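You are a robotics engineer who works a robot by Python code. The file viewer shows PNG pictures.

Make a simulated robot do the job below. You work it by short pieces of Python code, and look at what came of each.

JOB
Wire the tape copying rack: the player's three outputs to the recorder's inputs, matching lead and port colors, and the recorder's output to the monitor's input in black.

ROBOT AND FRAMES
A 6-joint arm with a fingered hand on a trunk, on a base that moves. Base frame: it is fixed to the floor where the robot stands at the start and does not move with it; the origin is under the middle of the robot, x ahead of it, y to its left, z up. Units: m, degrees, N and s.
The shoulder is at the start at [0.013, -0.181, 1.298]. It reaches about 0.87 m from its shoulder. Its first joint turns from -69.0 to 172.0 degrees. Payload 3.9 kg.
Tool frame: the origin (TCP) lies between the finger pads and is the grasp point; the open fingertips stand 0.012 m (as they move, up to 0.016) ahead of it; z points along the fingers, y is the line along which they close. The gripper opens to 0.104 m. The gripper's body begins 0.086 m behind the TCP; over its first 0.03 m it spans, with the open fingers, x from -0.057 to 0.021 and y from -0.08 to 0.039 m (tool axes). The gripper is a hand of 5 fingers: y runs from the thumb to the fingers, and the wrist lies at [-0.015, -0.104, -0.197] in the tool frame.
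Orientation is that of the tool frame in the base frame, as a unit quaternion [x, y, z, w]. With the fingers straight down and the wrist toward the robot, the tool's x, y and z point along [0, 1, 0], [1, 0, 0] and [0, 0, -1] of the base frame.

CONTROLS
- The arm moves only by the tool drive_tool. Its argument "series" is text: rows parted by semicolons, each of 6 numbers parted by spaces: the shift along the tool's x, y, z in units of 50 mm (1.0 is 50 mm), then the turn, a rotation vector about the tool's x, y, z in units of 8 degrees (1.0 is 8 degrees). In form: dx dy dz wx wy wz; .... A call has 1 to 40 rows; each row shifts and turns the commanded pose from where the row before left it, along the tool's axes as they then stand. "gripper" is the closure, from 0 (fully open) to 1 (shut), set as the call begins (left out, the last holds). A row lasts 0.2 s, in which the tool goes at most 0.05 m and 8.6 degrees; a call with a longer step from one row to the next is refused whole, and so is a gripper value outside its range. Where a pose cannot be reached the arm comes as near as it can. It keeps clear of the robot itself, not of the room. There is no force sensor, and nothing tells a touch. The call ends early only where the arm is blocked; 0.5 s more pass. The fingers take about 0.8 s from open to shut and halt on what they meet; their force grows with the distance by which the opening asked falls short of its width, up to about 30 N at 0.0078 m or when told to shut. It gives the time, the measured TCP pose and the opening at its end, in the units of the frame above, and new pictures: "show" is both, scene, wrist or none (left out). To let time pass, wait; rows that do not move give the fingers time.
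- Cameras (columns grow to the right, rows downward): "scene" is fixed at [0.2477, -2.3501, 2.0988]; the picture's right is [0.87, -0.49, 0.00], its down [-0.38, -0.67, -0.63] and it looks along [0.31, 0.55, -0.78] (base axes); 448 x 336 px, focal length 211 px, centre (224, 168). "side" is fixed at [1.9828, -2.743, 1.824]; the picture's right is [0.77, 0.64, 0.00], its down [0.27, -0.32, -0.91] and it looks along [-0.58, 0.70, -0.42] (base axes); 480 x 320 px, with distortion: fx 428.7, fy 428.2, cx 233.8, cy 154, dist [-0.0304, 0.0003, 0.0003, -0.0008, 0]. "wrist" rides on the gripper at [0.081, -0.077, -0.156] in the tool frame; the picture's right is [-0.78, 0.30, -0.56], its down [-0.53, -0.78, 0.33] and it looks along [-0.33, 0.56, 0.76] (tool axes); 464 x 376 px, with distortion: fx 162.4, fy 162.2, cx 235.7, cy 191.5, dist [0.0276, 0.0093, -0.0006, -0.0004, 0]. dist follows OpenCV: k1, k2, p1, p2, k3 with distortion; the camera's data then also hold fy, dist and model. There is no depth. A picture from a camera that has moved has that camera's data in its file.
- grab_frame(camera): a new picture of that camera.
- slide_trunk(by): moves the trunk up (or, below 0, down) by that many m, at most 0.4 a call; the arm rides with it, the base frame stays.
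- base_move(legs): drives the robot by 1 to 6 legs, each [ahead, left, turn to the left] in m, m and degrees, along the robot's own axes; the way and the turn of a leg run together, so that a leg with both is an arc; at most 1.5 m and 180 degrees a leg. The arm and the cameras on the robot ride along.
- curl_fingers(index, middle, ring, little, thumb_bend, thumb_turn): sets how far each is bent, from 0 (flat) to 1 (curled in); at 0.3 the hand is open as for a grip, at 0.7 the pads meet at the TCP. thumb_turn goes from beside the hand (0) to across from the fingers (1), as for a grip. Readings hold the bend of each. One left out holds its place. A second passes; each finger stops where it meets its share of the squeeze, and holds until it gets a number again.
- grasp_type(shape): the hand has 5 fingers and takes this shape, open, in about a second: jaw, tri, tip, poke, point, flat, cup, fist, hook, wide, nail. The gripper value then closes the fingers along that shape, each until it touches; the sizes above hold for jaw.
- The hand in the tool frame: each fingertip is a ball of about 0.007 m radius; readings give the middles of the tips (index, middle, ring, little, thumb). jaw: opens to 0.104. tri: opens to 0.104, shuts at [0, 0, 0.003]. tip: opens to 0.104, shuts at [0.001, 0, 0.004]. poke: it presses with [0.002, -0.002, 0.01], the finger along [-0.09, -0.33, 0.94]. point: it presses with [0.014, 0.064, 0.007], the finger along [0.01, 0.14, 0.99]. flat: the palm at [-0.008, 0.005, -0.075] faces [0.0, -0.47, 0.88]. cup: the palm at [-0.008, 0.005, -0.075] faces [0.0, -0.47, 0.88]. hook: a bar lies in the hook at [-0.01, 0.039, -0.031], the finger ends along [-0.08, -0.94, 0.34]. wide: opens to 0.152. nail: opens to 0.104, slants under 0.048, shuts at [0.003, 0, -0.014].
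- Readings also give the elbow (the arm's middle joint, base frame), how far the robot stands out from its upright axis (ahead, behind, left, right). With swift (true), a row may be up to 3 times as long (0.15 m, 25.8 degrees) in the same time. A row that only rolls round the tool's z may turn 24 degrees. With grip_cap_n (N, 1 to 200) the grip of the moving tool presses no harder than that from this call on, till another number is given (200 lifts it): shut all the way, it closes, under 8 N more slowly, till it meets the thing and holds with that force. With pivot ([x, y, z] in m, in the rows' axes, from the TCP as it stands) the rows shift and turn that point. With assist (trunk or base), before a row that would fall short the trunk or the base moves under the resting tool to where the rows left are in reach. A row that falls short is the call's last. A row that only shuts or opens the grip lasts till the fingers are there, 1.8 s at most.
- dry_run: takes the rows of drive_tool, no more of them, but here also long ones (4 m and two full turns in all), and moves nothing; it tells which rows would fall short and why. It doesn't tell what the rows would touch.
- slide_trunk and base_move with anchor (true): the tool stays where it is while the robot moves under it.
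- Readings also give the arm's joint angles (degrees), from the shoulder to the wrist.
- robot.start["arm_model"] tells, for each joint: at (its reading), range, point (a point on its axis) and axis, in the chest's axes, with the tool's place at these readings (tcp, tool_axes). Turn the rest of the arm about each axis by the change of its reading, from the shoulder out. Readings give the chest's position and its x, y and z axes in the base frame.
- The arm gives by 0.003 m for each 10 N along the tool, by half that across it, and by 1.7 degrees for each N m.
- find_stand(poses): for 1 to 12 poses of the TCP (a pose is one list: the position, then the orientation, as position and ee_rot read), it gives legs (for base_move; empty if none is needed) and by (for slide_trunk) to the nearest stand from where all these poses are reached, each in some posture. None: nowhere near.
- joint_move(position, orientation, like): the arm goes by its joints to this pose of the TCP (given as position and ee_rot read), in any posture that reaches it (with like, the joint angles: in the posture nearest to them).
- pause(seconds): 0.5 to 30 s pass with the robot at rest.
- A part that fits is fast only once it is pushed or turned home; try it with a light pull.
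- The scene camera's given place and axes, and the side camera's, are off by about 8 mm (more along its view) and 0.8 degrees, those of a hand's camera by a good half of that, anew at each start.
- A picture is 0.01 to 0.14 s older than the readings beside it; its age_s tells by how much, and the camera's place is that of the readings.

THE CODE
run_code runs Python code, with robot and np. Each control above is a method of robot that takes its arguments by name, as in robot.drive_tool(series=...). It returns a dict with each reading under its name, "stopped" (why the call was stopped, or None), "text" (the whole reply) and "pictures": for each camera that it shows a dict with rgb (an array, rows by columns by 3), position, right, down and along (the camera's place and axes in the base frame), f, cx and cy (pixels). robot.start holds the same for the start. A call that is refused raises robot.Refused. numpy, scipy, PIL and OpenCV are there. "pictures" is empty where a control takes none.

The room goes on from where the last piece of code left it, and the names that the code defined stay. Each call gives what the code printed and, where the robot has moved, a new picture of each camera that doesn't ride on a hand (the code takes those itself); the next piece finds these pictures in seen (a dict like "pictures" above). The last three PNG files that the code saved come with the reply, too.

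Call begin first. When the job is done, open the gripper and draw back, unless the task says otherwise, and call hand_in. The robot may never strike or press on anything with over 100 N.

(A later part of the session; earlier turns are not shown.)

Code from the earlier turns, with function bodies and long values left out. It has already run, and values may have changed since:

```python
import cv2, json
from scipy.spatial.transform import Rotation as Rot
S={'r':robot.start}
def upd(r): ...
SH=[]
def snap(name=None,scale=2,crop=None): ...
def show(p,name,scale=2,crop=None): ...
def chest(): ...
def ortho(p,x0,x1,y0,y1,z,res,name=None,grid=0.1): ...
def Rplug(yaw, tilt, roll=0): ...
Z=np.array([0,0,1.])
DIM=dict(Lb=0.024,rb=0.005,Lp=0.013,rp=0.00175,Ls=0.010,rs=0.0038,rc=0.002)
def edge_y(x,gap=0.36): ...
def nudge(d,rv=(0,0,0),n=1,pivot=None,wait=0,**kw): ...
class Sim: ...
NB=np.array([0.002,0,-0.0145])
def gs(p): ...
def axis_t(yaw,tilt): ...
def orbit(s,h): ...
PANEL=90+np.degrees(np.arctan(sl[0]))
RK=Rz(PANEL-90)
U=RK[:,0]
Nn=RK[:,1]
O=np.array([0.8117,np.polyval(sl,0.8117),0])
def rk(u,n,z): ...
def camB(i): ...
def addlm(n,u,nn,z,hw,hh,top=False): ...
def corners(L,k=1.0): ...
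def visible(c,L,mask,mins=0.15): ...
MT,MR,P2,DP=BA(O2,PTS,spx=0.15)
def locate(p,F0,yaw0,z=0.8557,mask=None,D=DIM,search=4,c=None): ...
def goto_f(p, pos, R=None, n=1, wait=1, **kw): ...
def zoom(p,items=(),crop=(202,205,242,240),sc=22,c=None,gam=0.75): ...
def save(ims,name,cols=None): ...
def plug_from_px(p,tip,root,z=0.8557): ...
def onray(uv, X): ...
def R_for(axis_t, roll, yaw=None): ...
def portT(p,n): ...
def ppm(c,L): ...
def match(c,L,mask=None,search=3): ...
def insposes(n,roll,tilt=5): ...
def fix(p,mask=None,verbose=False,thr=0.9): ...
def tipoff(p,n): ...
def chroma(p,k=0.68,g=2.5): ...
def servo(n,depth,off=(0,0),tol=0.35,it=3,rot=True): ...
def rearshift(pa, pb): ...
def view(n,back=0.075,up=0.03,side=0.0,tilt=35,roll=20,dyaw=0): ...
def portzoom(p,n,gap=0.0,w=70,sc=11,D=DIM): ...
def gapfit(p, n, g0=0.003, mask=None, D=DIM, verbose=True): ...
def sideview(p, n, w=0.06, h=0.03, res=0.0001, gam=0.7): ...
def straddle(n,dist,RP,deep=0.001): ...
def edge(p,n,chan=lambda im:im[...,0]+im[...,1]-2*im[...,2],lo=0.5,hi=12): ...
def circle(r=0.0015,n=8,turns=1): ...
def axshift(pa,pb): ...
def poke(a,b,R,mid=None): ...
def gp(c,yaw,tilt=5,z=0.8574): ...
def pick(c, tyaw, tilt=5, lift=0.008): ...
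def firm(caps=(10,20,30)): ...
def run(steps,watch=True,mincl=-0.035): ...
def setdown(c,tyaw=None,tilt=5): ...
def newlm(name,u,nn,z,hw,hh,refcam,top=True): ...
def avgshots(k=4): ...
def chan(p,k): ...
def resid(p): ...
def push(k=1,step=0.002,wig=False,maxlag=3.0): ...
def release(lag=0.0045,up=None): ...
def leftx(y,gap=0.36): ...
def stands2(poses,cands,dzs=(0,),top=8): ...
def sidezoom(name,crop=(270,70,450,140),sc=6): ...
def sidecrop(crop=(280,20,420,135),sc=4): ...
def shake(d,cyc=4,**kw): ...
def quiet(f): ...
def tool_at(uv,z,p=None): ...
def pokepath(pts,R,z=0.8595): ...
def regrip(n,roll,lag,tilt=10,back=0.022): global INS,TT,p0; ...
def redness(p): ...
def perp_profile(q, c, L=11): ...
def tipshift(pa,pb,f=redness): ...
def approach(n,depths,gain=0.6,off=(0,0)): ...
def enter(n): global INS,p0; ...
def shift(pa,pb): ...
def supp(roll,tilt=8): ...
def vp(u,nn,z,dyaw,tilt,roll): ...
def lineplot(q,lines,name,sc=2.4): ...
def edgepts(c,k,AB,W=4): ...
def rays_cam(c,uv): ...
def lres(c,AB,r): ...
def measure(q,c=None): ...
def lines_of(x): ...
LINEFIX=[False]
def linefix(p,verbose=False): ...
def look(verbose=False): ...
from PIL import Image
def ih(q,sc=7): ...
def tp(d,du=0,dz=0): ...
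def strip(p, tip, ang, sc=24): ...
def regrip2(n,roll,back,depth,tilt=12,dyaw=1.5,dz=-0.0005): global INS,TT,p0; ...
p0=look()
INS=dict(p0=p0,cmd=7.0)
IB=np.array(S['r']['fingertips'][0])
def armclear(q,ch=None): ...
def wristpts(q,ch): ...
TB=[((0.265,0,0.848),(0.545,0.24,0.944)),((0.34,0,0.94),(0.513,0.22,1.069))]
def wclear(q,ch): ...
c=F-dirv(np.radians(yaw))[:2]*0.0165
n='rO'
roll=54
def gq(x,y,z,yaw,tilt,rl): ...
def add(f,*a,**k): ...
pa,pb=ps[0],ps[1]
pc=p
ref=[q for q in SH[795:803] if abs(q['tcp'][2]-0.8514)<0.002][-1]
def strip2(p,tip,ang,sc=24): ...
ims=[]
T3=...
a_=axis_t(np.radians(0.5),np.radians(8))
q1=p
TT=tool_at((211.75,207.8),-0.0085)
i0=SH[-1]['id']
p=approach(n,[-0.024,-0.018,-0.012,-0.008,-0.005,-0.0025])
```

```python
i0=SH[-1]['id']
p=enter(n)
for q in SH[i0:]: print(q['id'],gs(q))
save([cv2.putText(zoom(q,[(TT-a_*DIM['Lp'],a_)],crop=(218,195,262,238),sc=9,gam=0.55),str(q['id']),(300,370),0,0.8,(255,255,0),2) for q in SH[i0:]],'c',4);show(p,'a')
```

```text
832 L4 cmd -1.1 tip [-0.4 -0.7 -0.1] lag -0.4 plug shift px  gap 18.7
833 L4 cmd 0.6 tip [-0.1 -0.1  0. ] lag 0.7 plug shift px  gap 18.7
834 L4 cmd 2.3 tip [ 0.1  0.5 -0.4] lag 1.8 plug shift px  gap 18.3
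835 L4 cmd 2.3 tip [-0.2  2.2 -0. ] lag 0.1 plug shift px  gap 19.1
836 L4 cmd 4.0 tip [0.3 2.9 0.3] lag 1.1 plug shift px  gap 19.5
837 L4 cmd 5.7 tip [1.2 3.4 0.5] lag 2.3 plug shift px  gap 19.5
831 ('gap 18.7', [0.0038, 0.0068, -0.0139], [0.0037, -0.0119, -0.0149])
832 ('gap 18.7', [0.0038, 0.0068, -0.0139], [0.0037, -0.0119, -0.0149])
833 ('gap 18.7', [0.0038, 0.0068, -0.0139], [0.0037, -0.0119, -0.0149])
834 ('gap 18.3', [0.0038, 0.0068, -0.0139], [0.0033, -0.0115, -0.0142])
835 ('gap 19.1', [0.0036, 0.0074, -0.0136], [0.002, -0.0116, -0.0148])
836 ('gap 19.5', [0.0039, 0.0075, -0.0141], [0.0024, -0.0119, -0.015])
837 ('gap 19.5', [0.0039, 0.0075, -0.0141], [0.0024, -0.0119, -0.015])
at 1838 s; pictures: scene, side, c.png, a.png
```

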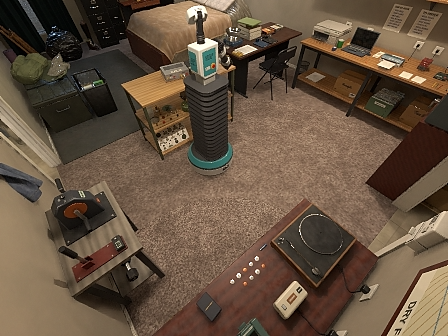

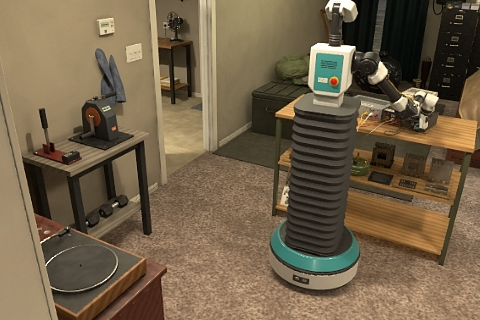

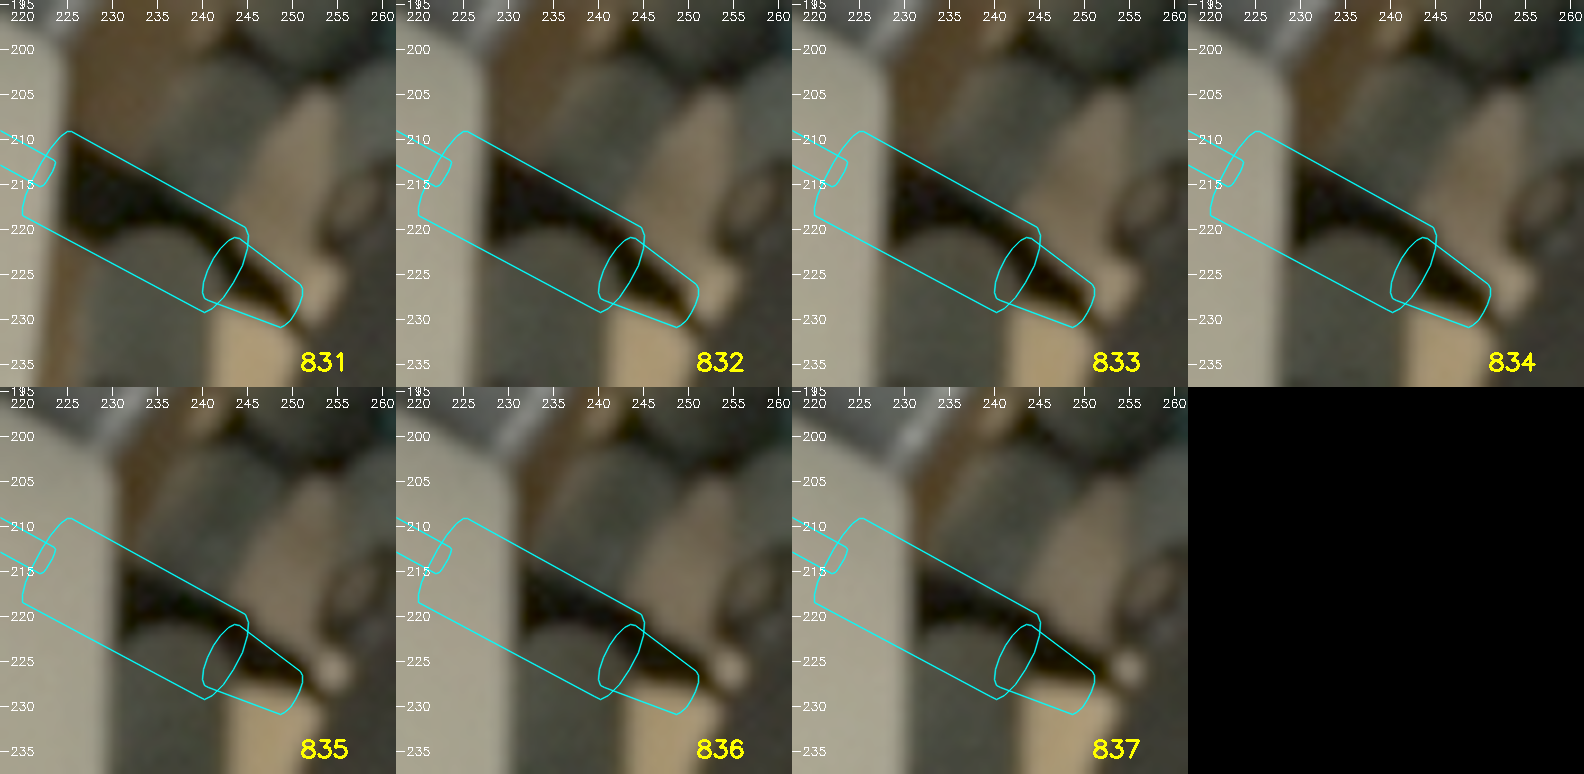

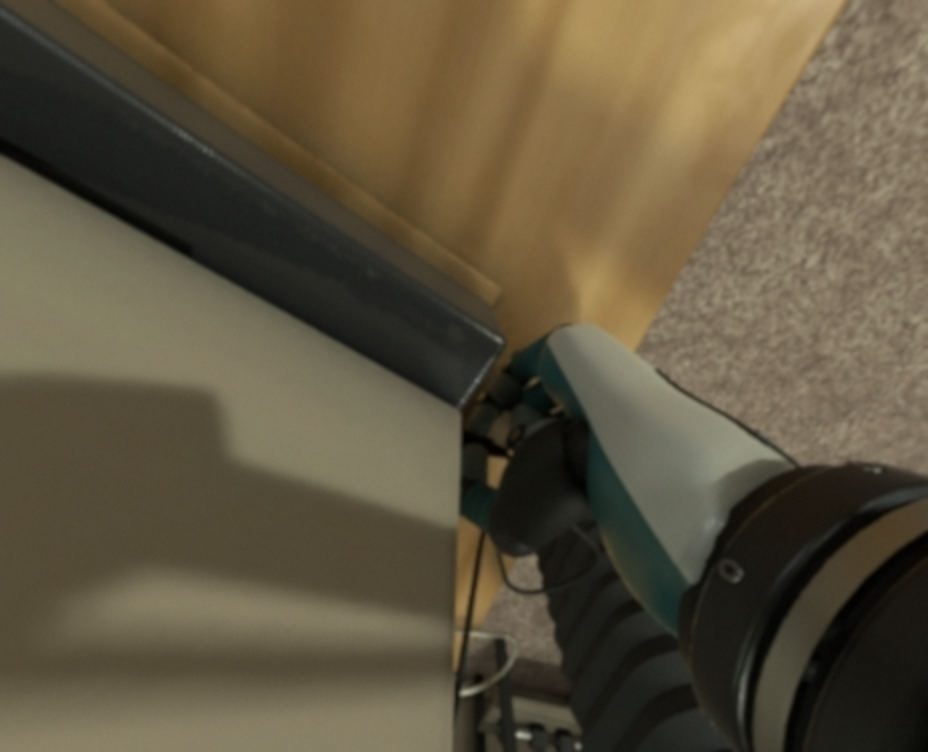

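```python
nudge(-Nn*0.0057,n=3,wait=1);pa=look();print(tipoff(pa,n),gs(pa))
nudge(-Nn*0.014,n=4,wait=1);p=look(True);print(tipoff(p,n),gs(p))
save([cv2.putText(zoom(q,[(TT-a_*DIM['Lp'],a_)],crop=(205,195,260,238),sc=14,gam=0.55),str(q['id']),(600,570),0,0.8,(255,255,0),2) for q in (pa,p)],'c')
save([strip2(SH[825],(211.75,207.8),28),strip2(p,(213,211),23)],'a',1)
```

```text
[0.7 0.4 0.8] ('gap 19.2', [0.0039, 0.0075, -0.0141], [0.0032, -0.0117, -0.0148])
linefix 839 ['L1', 'L2', 'L3', 'L4'] [-0.8 -0.8  1.7] [ 0.09  0.   -0.24] med 0.07
[  0.6 -13.2   0.6] ('gap 19.2', [0.0039, 0.0075, -0.0141], [0.0032, -0.0117, -0.0148])
at 1841 s; pictures: scene, side, c.png, a.png
```

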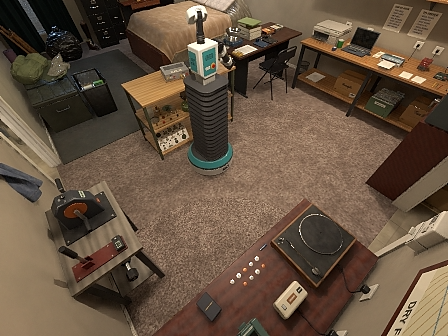

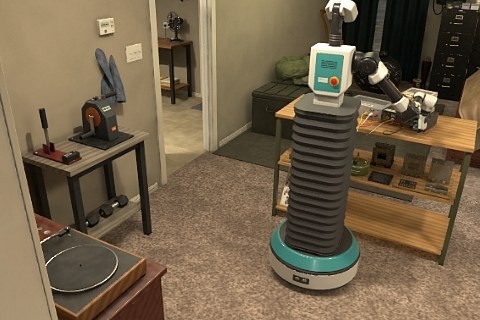

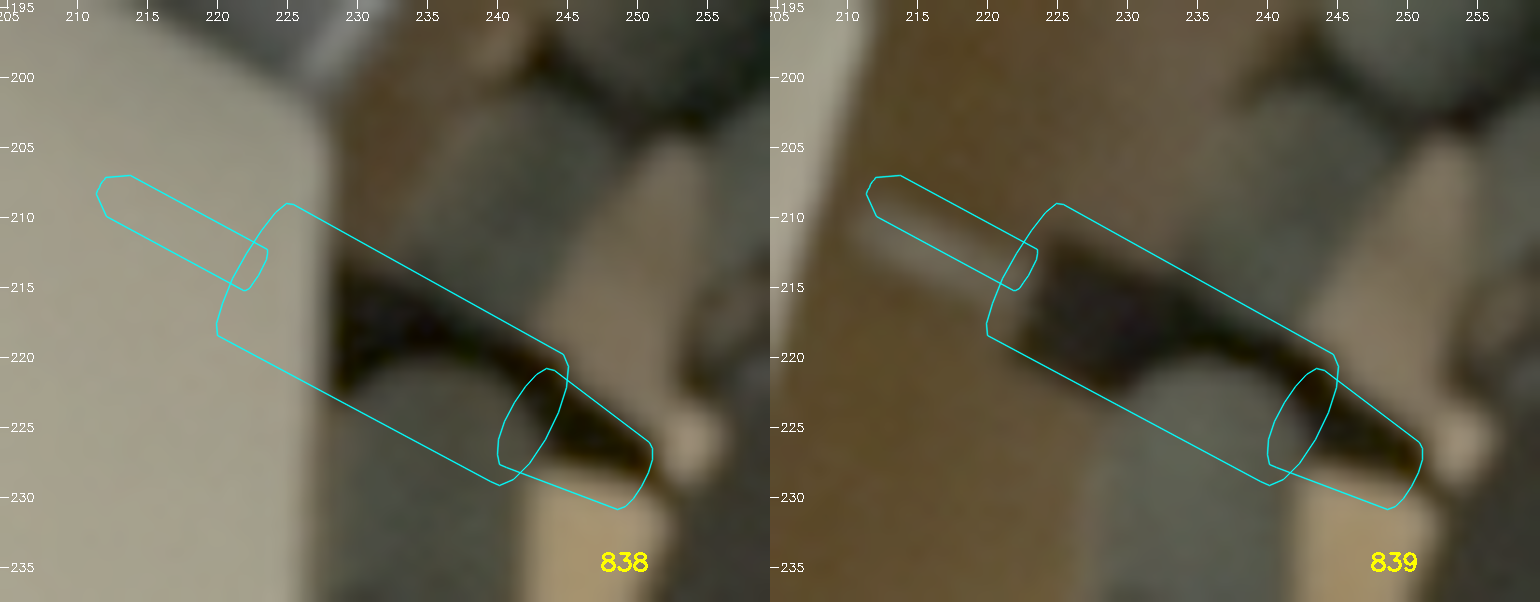

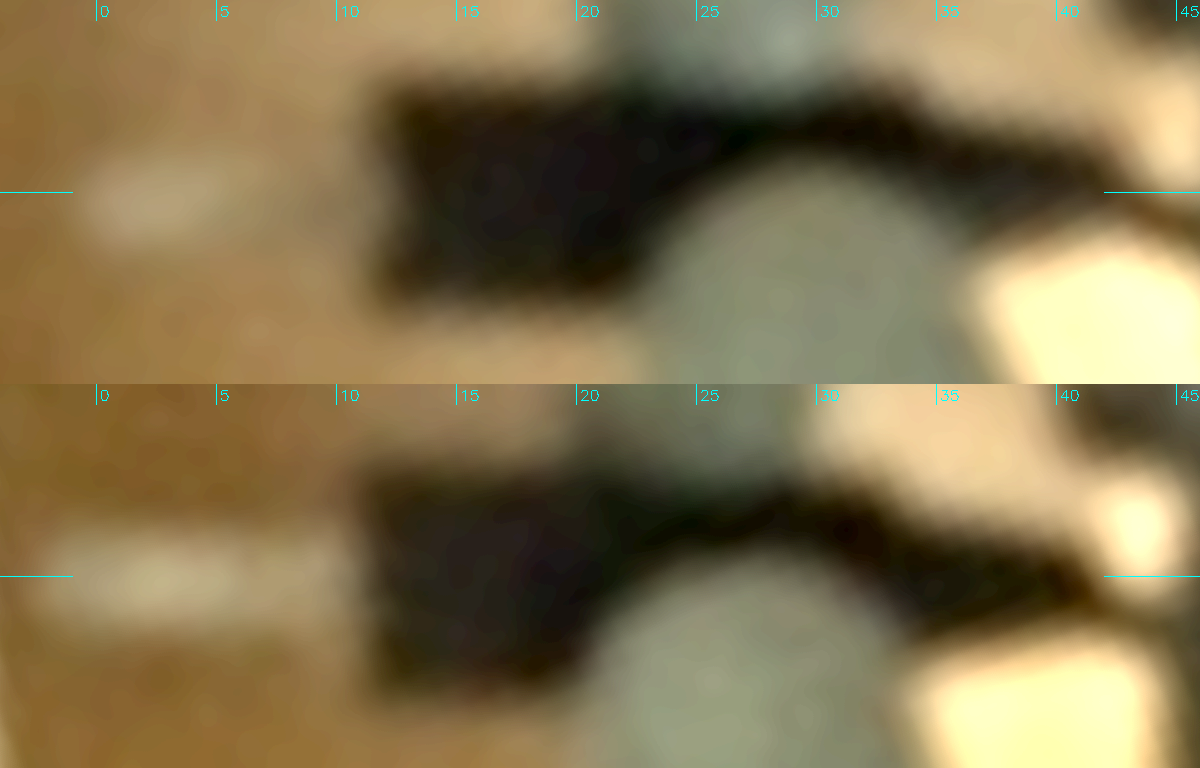

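```python
q0=p
firm((16,22))
a_=axis_t(np.radians(-1.5),np.radians(13));TT=tool_at((211.4,210.4),-0.0057);RI=R_for(a_,roll);print(TT)
p=look();p=servo(n,-0.014,it=2);print(gs(p))
save([cv2.putText(zoom(q,[(TT-a_*DIM['Lp'],a_)],crop=(205,195,260,238),sc=14,gam=0.55),str(q['id']),(600,570),0,0.8,(255,255,0),2) for q in (q0,p)],'c')
save([strip2(q,(211.4,210.4),23) for q in (q0,p)],'a',1);show(p,'b')
```

```text
16 ('gap 18.1', [0.0059, 0.0062, -0.0135], [0.0032, -0.0117, -0.0148])
22 ('gap 18.6', [0.004, 0.0068, -0.0135], [0.0032, -0.0117, -0.0148])
[ 0.0325 -0.0042 -0.0057]
  servo 843 L3 [  0.6 -13.7  -0.6]
  servo 844 L3 [  0.3 -15.   -1. ]
('gap 18.6', [0.004, 0.0068, -0.0135], [0.0032, -0.0117, -0.0148])
at 1846 s; pictures: scene, side, c.png, a.png, b.png
```

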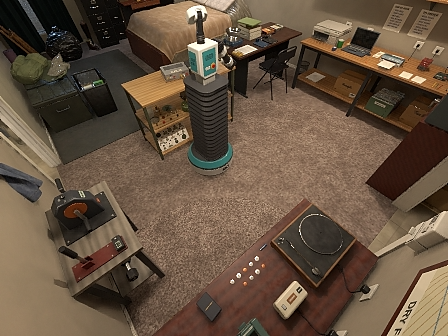

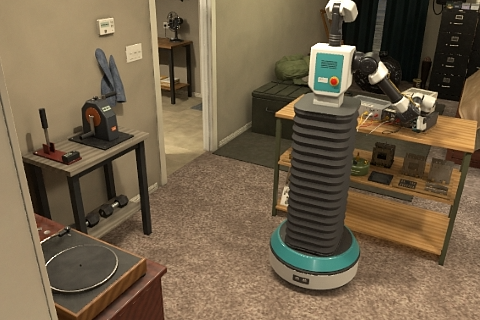

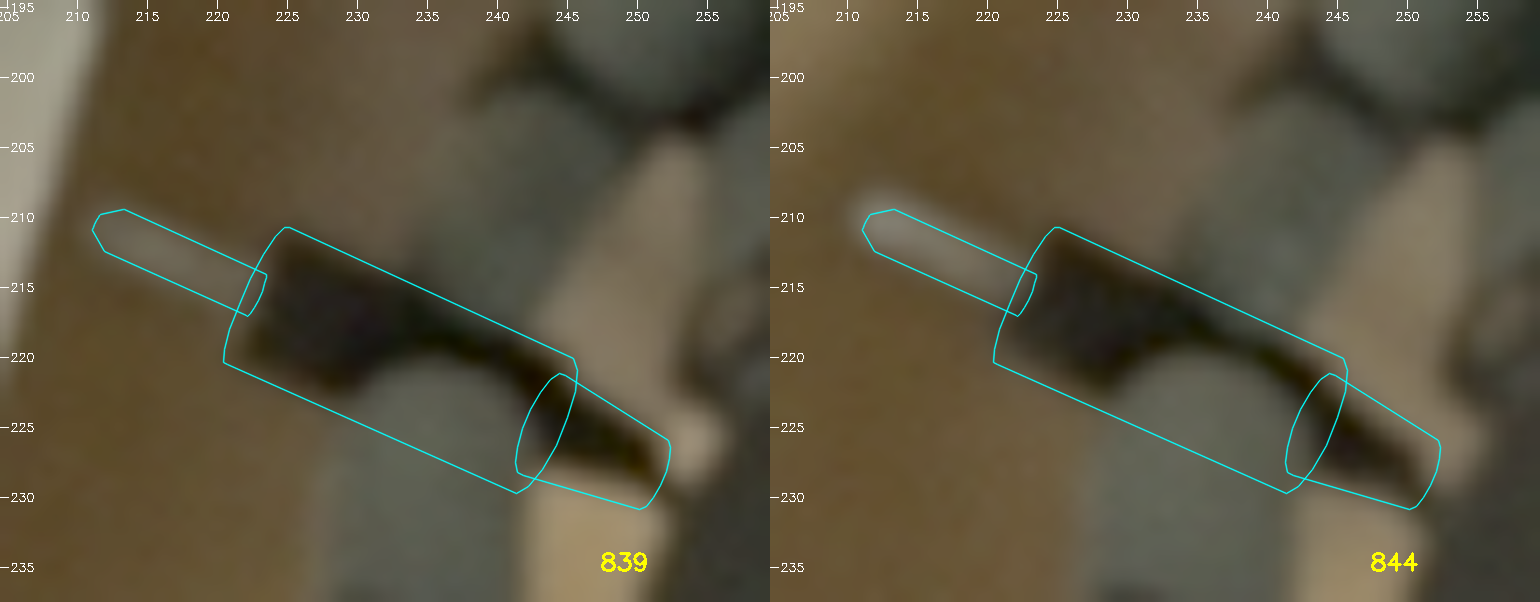

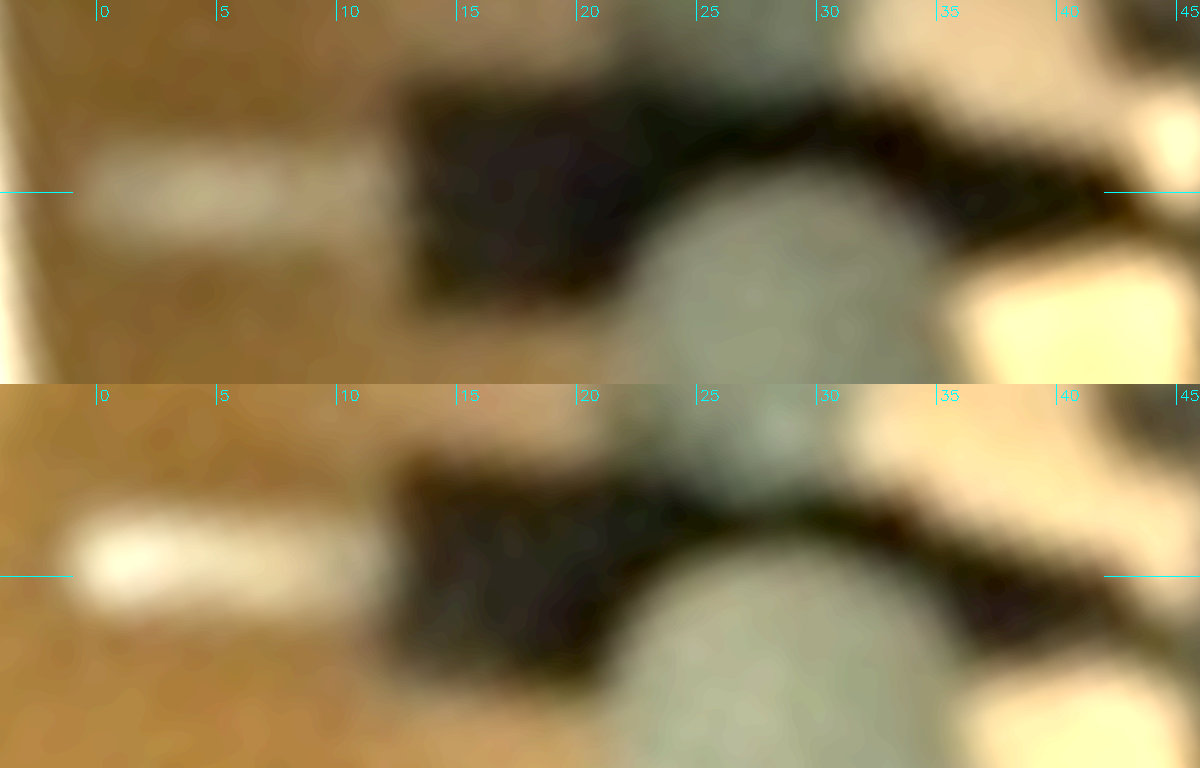

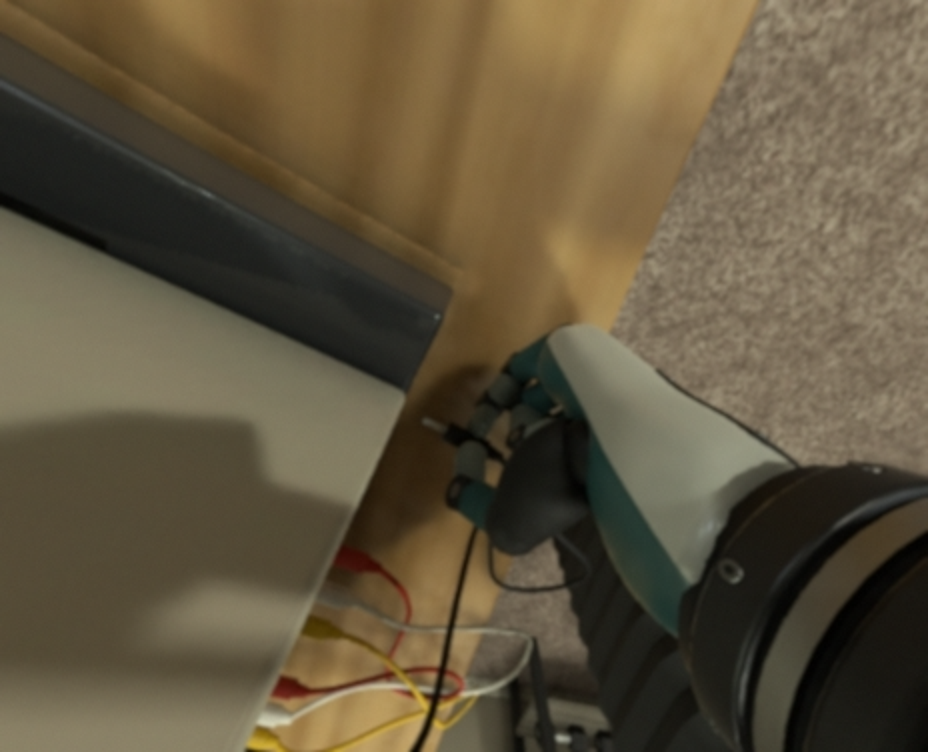

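```python
REF=np.array([211.1,209.6]);ANG=25.0
def plugline(p,verbose=False):
    c_,s_=np.cos(np.radians(ANG)),np.sin(np.radians(ANG));g=p['rgb'].astype('f4').mean(2)
    def mid(x0,x1,half):
        xs=np.arange(x0,x1,0.25);ys=np.arange(-half,half,0.05);X,Y=np.meshgrid(xs,ys)
        pr=cv2.remap(g,(REF[0]+X*c_-Y*s_).astype('f4'),(REF[1]+X*s_+Y*c_).astype('f4'),cv2.INTER_CUBIC).mean(1)
        k=len(ys)//2;dark=np.percentile(pr[k-int(half*8):k+int(half*8)],30);i0=k-int(half*8)+int(np.argmin(pr[k-int(half*8):k+int(half*8)]));e=[]
        for side in (pr[:i0][::-1],pr[i0:]):
            bg=side[-25:].mean();j=np.argmax(side>(dark+bg)/2);e.append(j*0.05)
        return (ys[i0]-e[0]+ys[i0]+e[1])/2,e[0]+e[1]
    f,wf=mid(15,19,8.5);r,wr=mid(38.5,41,5.5)
    tip=f+(f-r)*17/22.7
    if verbose: print('  line',p['id'],'front %.2f (w %.1f) rear %.2f (w %.1f) tip %.2f'%(f,wf,r,wr,tip))
    return REF+tip*np.array([-s_,c_]),np.degrees(np.arctan2(r-f,22.7))+ANG
for i in (821,823,825,826,827,828,829,830,839,843,844): print(plugline(SH[i],True))
```

```text
line 821 front -0.85 (w 9.9) rear -0.18 (w 5.7) tip -1.36
(array([211.6729, 208.3715]), np.float64(26.703227240810307))
  line 823 front -0.77 (w 9.9) rear -0.03 (w 5.2) tip -1.34
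(array([211.6649, 208.3886]), np.float64(26.89234399064355))
  line 825 front -0.80 (w 9.9) rear 0.05 (w 5.0) tip -1.44
(array([211.7071, 208.298 ]), np.float64(27.144434798430776))
  line 826 front 0.68 (w 10.2) rear -2.10 (w 4.6) tip 2.75
(array([209.9365, 212.0952]), np.float64(18.03036165532483))
  line 827 front -0.17 (w 10.0) rear -0.68 (w 5.0) tip 0.20
(array([211.0157, 209.7808]), np.float64(23.738182461113635))
  line 828 front -0.27 (w 10.0) rear -0.65 (w 4.9) tip 0.01
(array([211.0975, 209.6053]), np.float64(24.053569907386617))
  line 829 front -0.22 (w 9.9) rear -0.65 (w 4.9) tip 0.09
(array([211.0606, 209.6845]), np.float64(23.927406975004992))
  line 830 front -0.75 (w 10.0) rear 0.15 (w 4.6) tip -1.42
(array([211.7018, 208.3094]), np.float64(27.27044967066477))
  line 839 front 0.18 (w 10.2) rear -0.23 (w 5.5) tip 0.47
(array([210.8994, 210.0301]), np.float64(23.99048721738336))
  line 843 front -0.02 (w 10.1) rear 0.57 (w 5.2) tip -0.47
(array([211.3005, 209.1701]), np.float64(26.514073360634864))
  line 844 front -0.10 (w 9.8) rear 0.57 (w 5.2) tip -0.61
(array([211.3559, 209.0512]), np.float64(26.703227240810282))
at 1846 s; pictures: none, as the robot has not moved
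```

```python
def settip(p,z):
    global TT
    uv,ang=plugline(p,True);TT=tool_at(tuple(uv+0.15*np.array([-0.42,0.9])),z);return uv,ang
def trial(z,off=(0,0)):
    global INS,p0
    p=SH[-1];settip(p,z)
    for d in (-0.0065,-0.004,-0.002):
        e=tipoff(p,n)*1e-3
        nudge(Nn*(d-e[1])-0.8*(U*(e[0]-off[0])+Z*(e[2]-off[1])),n=3,wait=1);p=look();settip(p,z);print(p['id'],p['nfix'],tipoff(p,n))
    for k in range(2):
        e=tipoff(p,n)*1e-3
        if max(abs(e[0]-off[0]),abs(e[2]-off[1]))<0.00045: break
        nudge(-0.8*(U*(e[0]-off[0])+Z*(e[2]-off[1])),n=2,wait=1);p=look();settip(p,z);print(p['id'],'re',tipoff(p,n))
    p0=p;INS=dict(p0=p0,cmd=tipoff(p0,n)[1])
    for k in range(5):
        p=push(1,step=0.0015,maxlag=9);t=tipoff(p,n);lag=INS['cmd']-t[1]
        if lag>1.4 or t[1]>3.5: break
    return p,t,lag
a_=axis_t(np.radians(1),np.radians(15));RI=R_for(a_,roll);settip(SH[-1],-0.0045)
p=servo(n,-0.011,it=1);i0=p['id']
p,t,lag=trial(-0.0045)
save([cv2.putText(zoom(q,[(TT-a_*DIM['Lp'],a_)],crop=(207,197,260,238),sc=8,gam=0.55),str(q['id']),(330,310),0,0.8,(255,255,0),2) for q in SH[i0:]],'c',4)
```

```text
line 844 front -0.10 (w 9.8) rear 0.57 (w 5.2) tip -0.61
  servo 845 L3 [ -0.2 -10.6   1.4]
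  line 845 front 0.20 (w 10.0) rear 0.45 (w 5.3) tip 0.01
  line 846 front 0.15 (w 10.0) rear 0.45 (w 5.3) tip -0.07
846 L3 [-0.  -6.4 -0.6]
  line 847 front 0.25 (w 9.7) rear 0.12 (w 5.2) tip 0.34
847 L3 [-0.7 -3.5  0.5]
  line 848 front 0.25 (w 9.9) rear 0.15 (w 5.4) tip 0.32
848 L3 [-0.2 -2.3  0.7]
  line 849 front 0.25 (w 9.8) rear 0.10 (w 5.4) tip 0.36
849 re [ 0.1 -2.6 -0.2]
850 L4 cmd -1.1 tip [ 0.2 -1.3 -1. ] lag 0.2 plug shift px  gap 17.6
851 L4 cmd 0.4 tip [ 0.8  0.1 -0.5] lag 0.3 plug shift px  gap 17.9
852 L4 cmd 1.9 tip [ 0.6  0.4 -0.3] lag 1.5 plug shift px  gap 17.9
at 1856 s; pictures: scene, side, c.png
```

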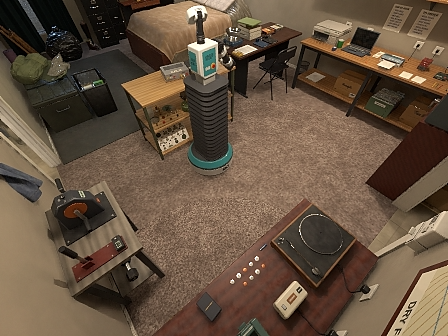

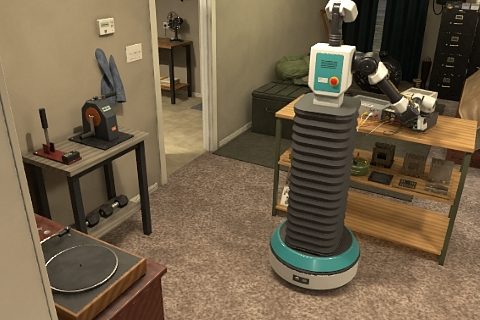

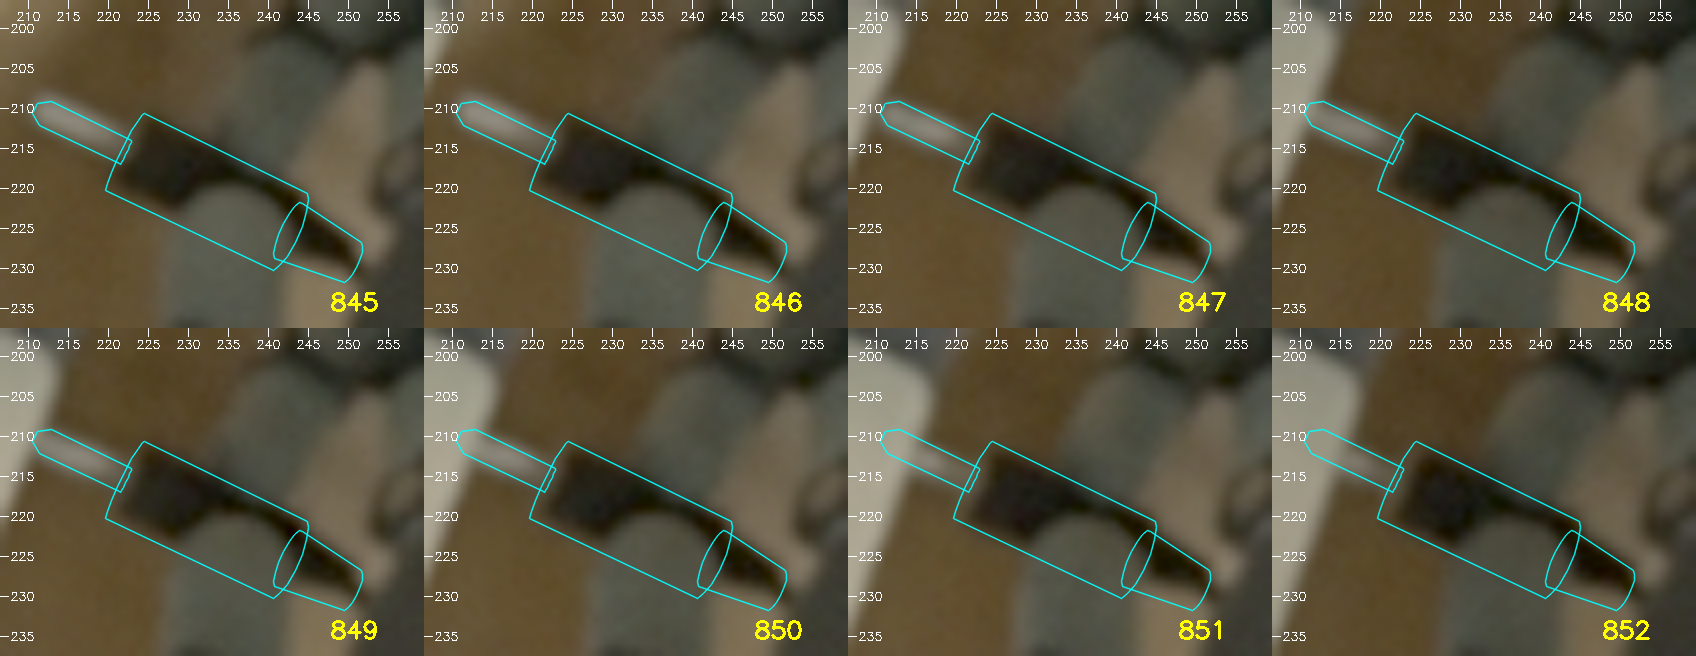

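```python
def backoff():
    nudge(-Nn*(INS['cmd']*1e-3+0.0095),n=4,wait=1);return look()
p=backoff()
upd(robot.drive_tool(series='0 0 0 0 0 0;0 0 0 0 0 0',gripper=1,grip_cap_n=17));p=look();print(gs(p));i0=p['id']
for z in (-0.0025,-0.0065):
    print('=== trial',z)
    p,t,lag=trial(z)
    if t[1]>2.5: print('IN');break
    p=backoff();print(gs(p))
save([cv2.putText(zoom(q,[(TT-a_*DIM['Lp'],a_)],crop=(207,197,260,238),sc=8,gam=0.55),str(q['id']),(330,310),0,0.8,(255,255,0),2) for q in SH[i0:][-8:]],'c',4)
```

```text
('gap 19.7', [0.004, 0.0068, -0.0135], [0.0015, -0.0127, -0.0146])
=== trial -0.0025
  line 854 front 1.05 (w 10.0) rear 0.12 (w 5.5) tip 1.74
  line 855 front 1.00 (w 9.9) rear 0.07 (w 5.3) tip 1.69
855 L3 [ 0.2 -7.  -0.3]
  line 856 front 1.08 (w 9.9) rear 0.10 (w 5.4) tip 1.81
856 L3 [-0.5 -3.7  0.3]
  line 857 front 1.08 (w 9.9) rear 0.10 (w 5.4) tip 1.81
857 L3 [-0.1 -2.1 -0.8]
  line 858 front 0.73 (w 9.8) rear 0.67 (w 5.5) tip 0.76
858 re [ 1.1 -1.9  0.1]
  line 859 front 0.75 (w 9.8) rear 0.72 (w 5.2) tip 0.77
859 re [ 0.5 -1.7 -0.4]
860 L4 cmd -0.2 tip [ 0.5 -0.8  0. ] lag 0.6 plug shift px  gap 19.2
861 L4 cmd 1.3 tip [ 0.5 -0.1 -1.1] lag 1.4 plug shift px  gap 19.2
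('gap 19.2', [0.004, 0.0068, -0.0135], [0.0026, -0.0123, -0.0153])
=== trial -0.0065
  line 862 front 0.85 (w 10.0) rear 0.55 (w 5.3) tip 1.07
  line 863 front 0.83 (w 10.1) rear 0.57 (w 5.2) tip 1.01
863 L3 [ 1.1 -6.5  0.4]
  line 864 front 0.95 (w 9.8) rear 0.60 (w 5.3) tip 1.21
864 L3 [-0.2 -3.8  0.7]
  line 865 front 1.45 (w 9.8) rear -0.15 (w 5.4) tip 2.65
865 L3 [-1.3 -3.   0.9]
  line 866 front 1.45 (w 9.7) rear -0.13 (w 5.3) tip 2.63
866 re [ 0.1 -2.1  0.5]
  line 867 front 1.43 (w 9.8) rear -0.10 (w 5.4) tip 2.57
867 re [ 0.1 -2.2  0.3]
868 L4 cmd -0.7 tip [ 0.1 -1.2 -0.4] lag 0.5 plug shift px  gap 17.5
869 L4 cmd 0.8 tip [ 0.1  0.1 -0.3] lag 0.7 plug shift px  gap 18.1
870 L4 cmd 2.3 tip [ 0.5  0.4 -0.5] lag 1.9 plug shift px  gap 17.8
('gap 17.4', [0.004, 0.0068, -0.0135], [0.0028, -0.0105, -0.0144])
at 1882 s; pictures: scene, side, c.png
```

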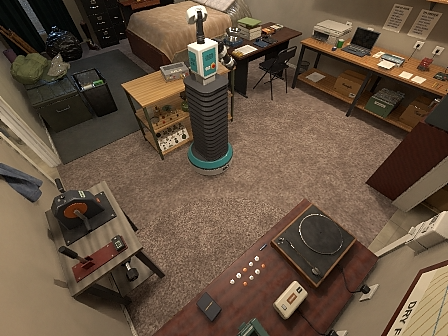

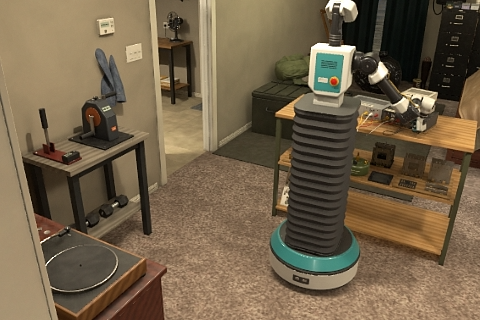

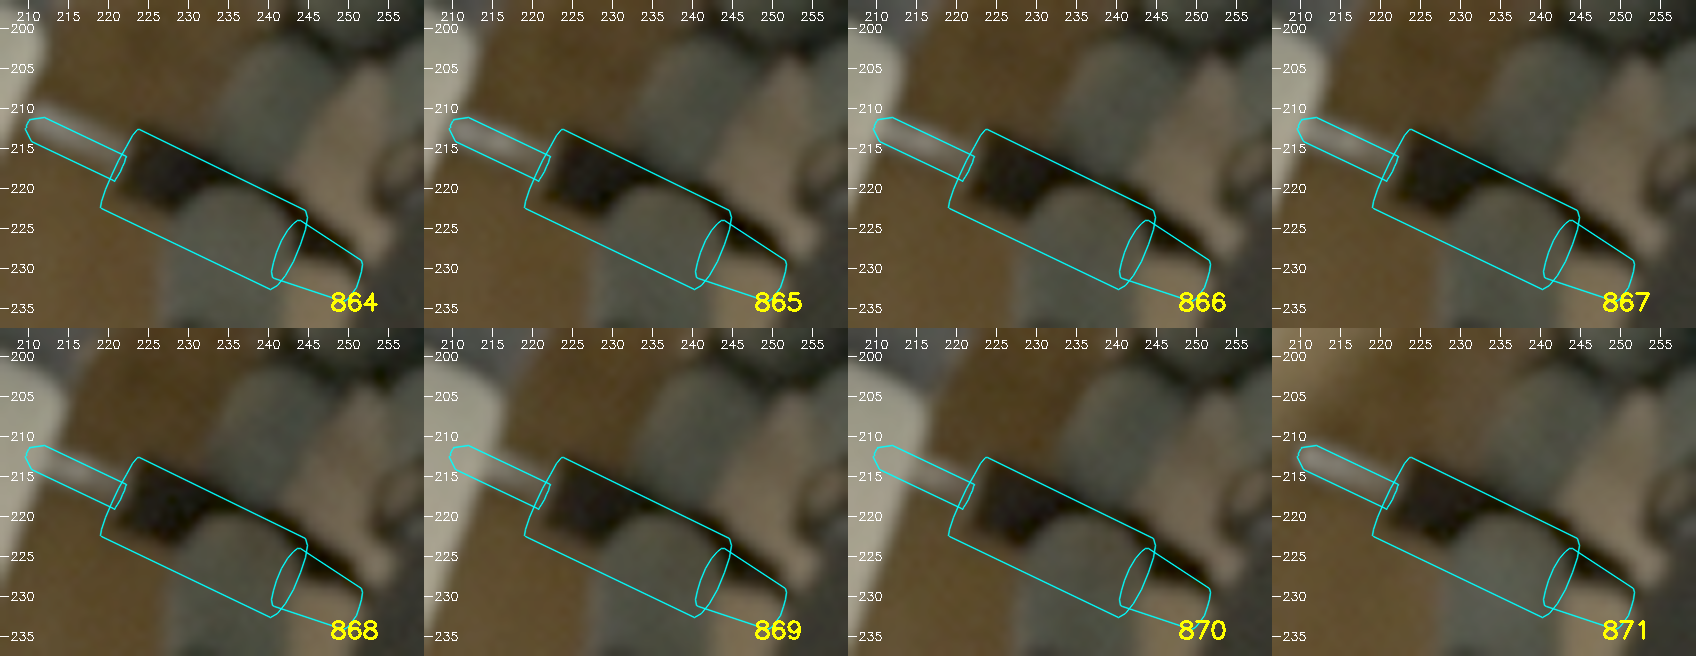

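```python
def camclear(pos,R_):
    x=(pos+R_@MT-O)@RK;a,b=TB[1];return round(float(np.linalg.norm(np.maximum(np.maximum(np.array(a)-x,x-np.array(b)),0))),3)
s=Sim()
def addp(ps_):
    p0_,R0_=s.p.copy(),s.R;s.arm(*ps_)
    if s.ok:
        rv=Rot.from_matrix(R0_.T@s.R).as_rotvec()
        print('      wclear',wclear(s.q,s.ch()),'cam',min(camclear(p0_+(s.p-p0_)*t,R0_@Rot.from_rotvec(rv*t).as_matrix()) for t in np.linspace(0.1,1,10)))
addp(vp(0.485,-0.075,0.91,0,14,52))
addp(vp(0.60,-0.065,0.91,12,10,38))
addp(vp(0.66,-0.02,0.895,24,8,15))
addp(gp(rk(0.675,0.0,0)[:2],PANEL+30,7.5,z=0.868))
print(s.ok,rk(0.675,0.0,0))
```

```text
arm m 41 cl -0.004 [ -6  50  97  58 -73 122] tcp [ 1.28  -0.161  0.9  ] base [  0.968  -0.669 104.3  ] gap 0.411 ahead/right [0.42 0.43]
      wclear [0.151, 0.102] cam 0.051
arm m 37 cl 0.016 [  1  54  81  55 -78  95] tcp [ 1.398 -0.161  0.897] base [  0.968  -0.669 104.3  ] gap 0.411 ahead/right [0.39 0.54]
      wclear [0.166, 0.092] cam 0.062
arm m 37 cl 0.0 [ 13  44  66  24 -71  75] tcp [ 1.467 -0.12   0.88 ] base [  0.968  -0.669 104.3  ] gap 0.411 ahead/right [0.41 0.62]
      wclear [0.104, 0.048] cam 0.091
arm m 46 cl -0.027 [ 14  38  58   4 -56  75] tcp [ 1.485 -0.099  0.853] base [  0.968  -0.669 104.3  ] gap 0.411 ahead/right [0.42 0.64]
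      wclear [0.066, 0.052] cam 0.064
True [ 1.4854 -0.0992  0.    ]
at 1882 s; pictures: none, as the robot has not moved
```

```python
LINEFIX[0]=False
upd(robot.drive_tool(series='0 0 0 0 0 0',gripper=1,grip_cap_n=9))
ps=run(s.steps);pa=ps[-1];print(gs(pa))
assert len(ps)==4
c=rk(0.675,0.0,0)[:2]
p=look();goto_f(p,np.r_[c,0.8615]-p['fR']@NB,None,n=3,wait=1);pb=snap();print(gs(pb))
upd(robot.drive_tool(series='0 0 0 0 0 0',gripper=1,grip_cap_n=2))
nudge([0,0,-0.006],n=5,wait=3);pc=snap();print(gs(pc),pc['tcp'])
a8=axis_t(0,np.radians(8));T8=tool_at((213.6,208.7),-0.0087)
save([cv2.putText(zoom(q,[(T8-a8*DIM['Lp'],a8)],crop=(205,197,260,238),sc=10,gam=0.6),str(q['id']),(430,390),0,0.8,(255,255,0),2) for q in (SH[799],pa,pb,pc)],'c',2);show(pc,'a')
```

```text
arm 1884.2 [1.2797, -0.1628, 0.8997] [0.9683, -0.6691, 104.3] gap 11.0 [ -5  49   0  99  57 -75 123]
LOST GRIP?
('gap 11.5', [0.0055, 0.0027, -0.0148], [0.002, -0.0083, -0.0146])
Traceback (most recent call last):
  File "code307", line 4, in <module>
    assert len(ps)==4
           ^^^^^^^^^^
AssertionError
at 1884 s; pictures: scene, side
```

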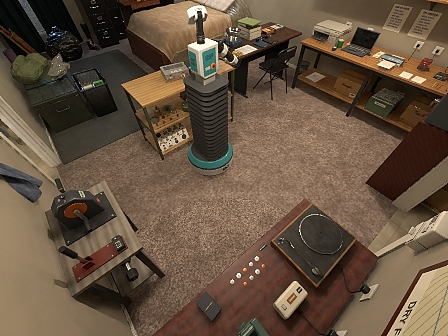

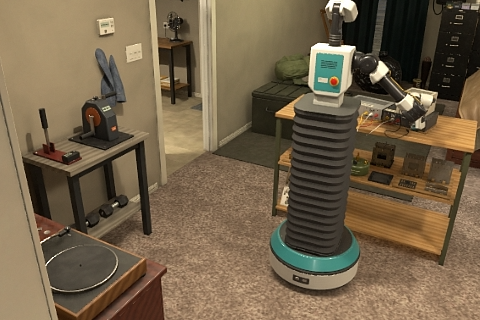

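```python
p=look(True);show(p,'a');Image.fromarray(sidecrop((370,70,480,170),8)).save('b.png')
ortho(p['fix'],1.1,1.45,-0.32,-0.04,0.8557,0.0004,'c',0.02)
```

```text
fix 873 3 dp [-1.  -0.6  1.1] [0.04 0.06 0.03] med px 0.08
at 1885 s; pictures: scene, side, a.png, b.png, c.png
```

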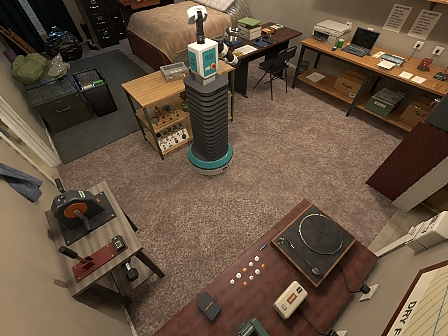

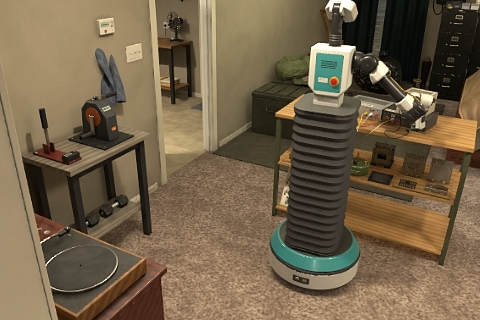

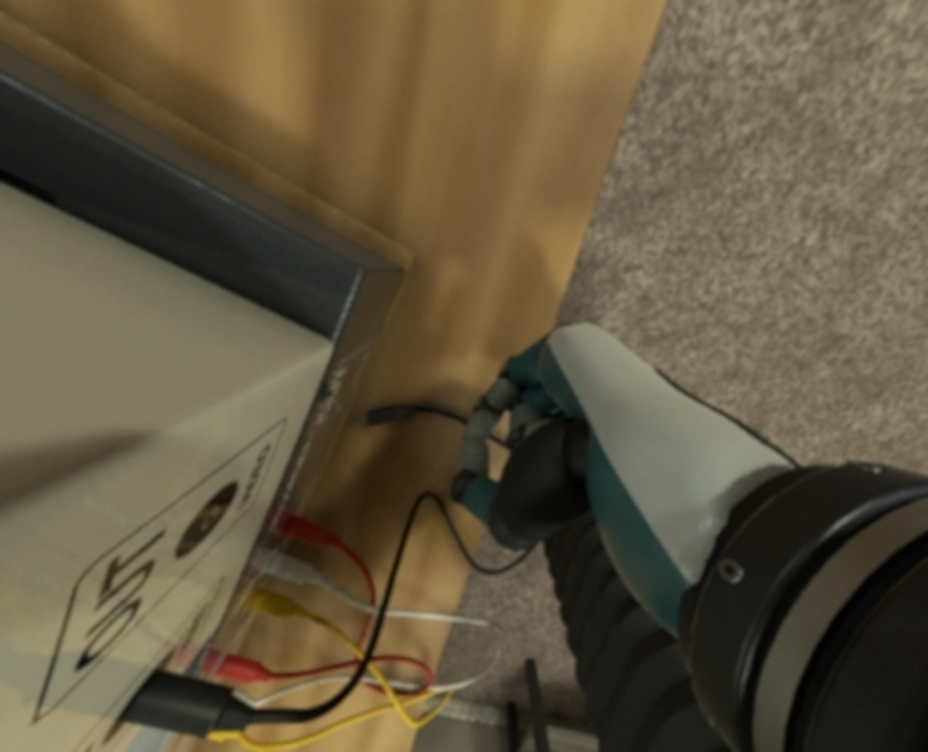

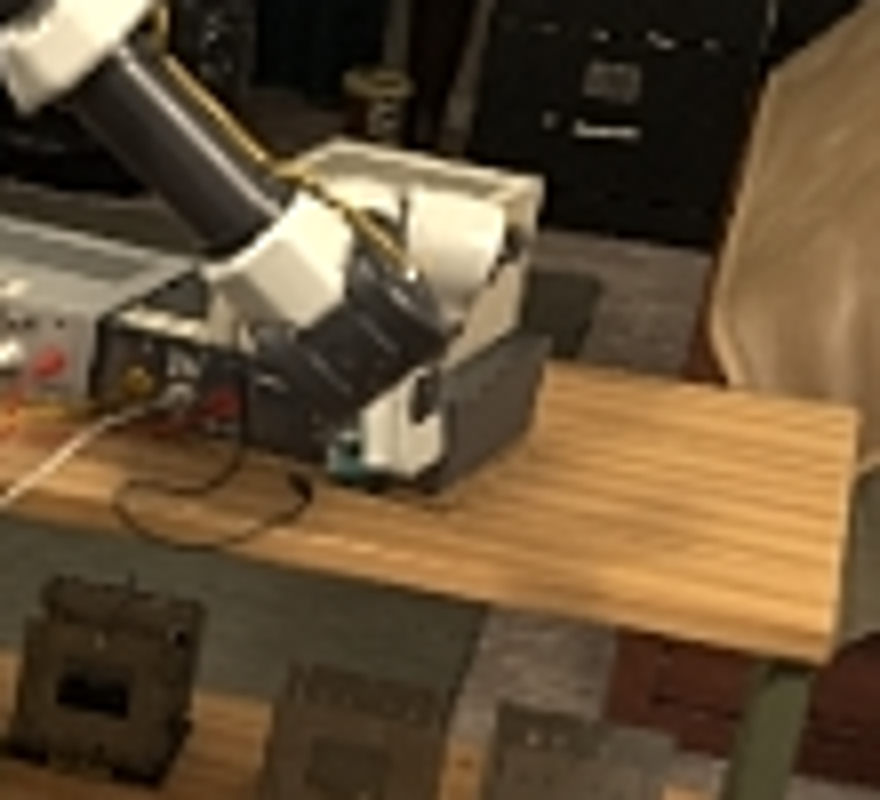

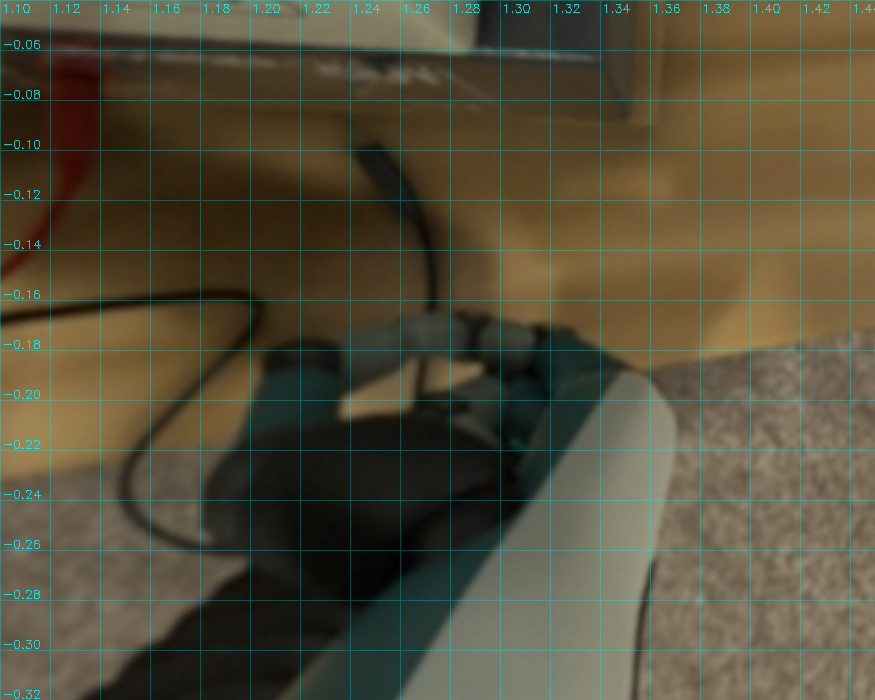

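```python
def pkp(u,nn,z,dyaw=80,tilt=5,rl=-12):
    R_=Rplug(PANEL+dyaw,tilt,rl);return rk(u,nn,z)-R_@IB,R_
print(IB)
cands=[(bx,edge_y(bx,g),h) for bx in (0.9,0.95,1.0,1.05,1.1,1.15,1.2) for g in (0.44,0.48,0.52,0.56) for h in (90,100,110,120)]
for dy,rl in ((80,-12),(65,-8)):
    print(dy,rl)
    out=stands2([pkp(0.446,-0.055,0.858,dy,5,rl),pkp(0.446,-0.06,0.92,dy,5,rl),pkp(0.58,-0.045,0.858,dy,5,rl),pkp(0.70,0.0,0.858,dy,5,rl)],cands,dzs=(0.05,),top=6)
    ps_=pkp(0.446,-0.055,0.858,dy,5,rl);print('cam',np.round((ps_[0]+ps_[1]@MT-O)@RK,3))
```

```text
[0.0022 0.0015 0.0026]
80 -12
(20, 100, 1.1, -0.717, 0.05, [[9, -2, 84, -22, -46, 33], [9, -3, 96, -19, -58, 27], [5, 17, 84, -1, -44, 31], [14, 30, 66, 21, -35, 18]], 0.129)
(20, 110, 1.2, -0.781, 0.05, [[18, -2, 70, -33, -46, 49], [18, -3, 82, -29, -57, 41], [11, 14, 77, -13, -45, 43], [15, 28, 64, 7, -36, 35]], 0.126)
(19, 90, 1.0, -0.693, 0.05, [[10, 1, 84, -7, -45, 18], [10, 1, 95, -6, -57, 16], [12, 20, 77, 15, -41, 13], [33, 29, 44, 41, -34, -16]], 0.135)
(19, 110, 1.15, -0.708, 0.05, [[2, 0, 90, -27, -50, 45], [3, 0, 101, -24, -61, 38], [-6, 22, 93, -9, -46, 49], [-5, 38, 80, 10, -34, 47]], 0.126)
(19, 110, 1.15, -0.749, 0.05, [[9, 2, 81, -26, -48, 45], [9, 2, 93, -22, -60, 39], [2, 22, 85, -7, -45, 46], [6, 36, 70, 13, -34, 37]], 0.126)
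(19, 120, 1.2, -0.659, 0.05, [[-9, 0, 100, -35, -55, 56], [-8, -2, 112, -32, -65, 47], [-23, 26, 105, -20, -51, 71], [-34, 50, 94, -13, -34, 94]], 0.125)
cam [ 0.362 -0.154  1.004]
65 -8
(29, 120, 1.15, -0.708, 0.05, [[-1, 8, 92, -30, -66, 68], [0, 9, 104, -28, -77, 62], [-14, 31, 97, -12, -61, 78], [-20, 49, 84, 2, -44, 85]], 0.12)
(28, 120, 1.15, -0.668, 0.05, [[-7, 5, 99, -33, -67, 68], [-6, 5, 110, -31, -77, 61], [-22, 31, 104, -15, -62, 82], [-32, 53, 91, -3, -44, 98]], 0.12)
(28, 120, 1.15, -0.749, 0.05, [[6, 10, 85, -28, -64, 68], [6, 11, 96, -25, -75, 62], [-7, 31, 89, -10, -59, 74], [-9, 45, 75, 5, -43, 74]], 0.12)
(28, 120, 1.2, -0.781, 0.05, [[15, 5, 73, -34, -62, 69], [16, 5, 85, -31, -73, 62], [4, 23, 81, -16, -60, 69], [3, 38, 70, 0, -47, 67]], 0.12)
(27, 110, 1.1, -0.717, 0.05, [[5, 5, 87, -29, -60, 58], [6, 5, 98, -26, -71, 52], [-2, 26, 89, -10, -55, 62], [1, 39, 72, 7, -42, 57]], 0.12)
(26, 110, 1.1, -0.676, 0.05, [[-1, 3, 94, -31, -61, 58], [0, 3, 106, -28, -72, 51], [-11, 27, 97, -11, -57, 66], [-10, 43, 82, 5, -42, 66]], 0.12)
cam [ 0.344 -0.12   1.011]
at 1885 s; pictures: none, as the robot has not moved
```

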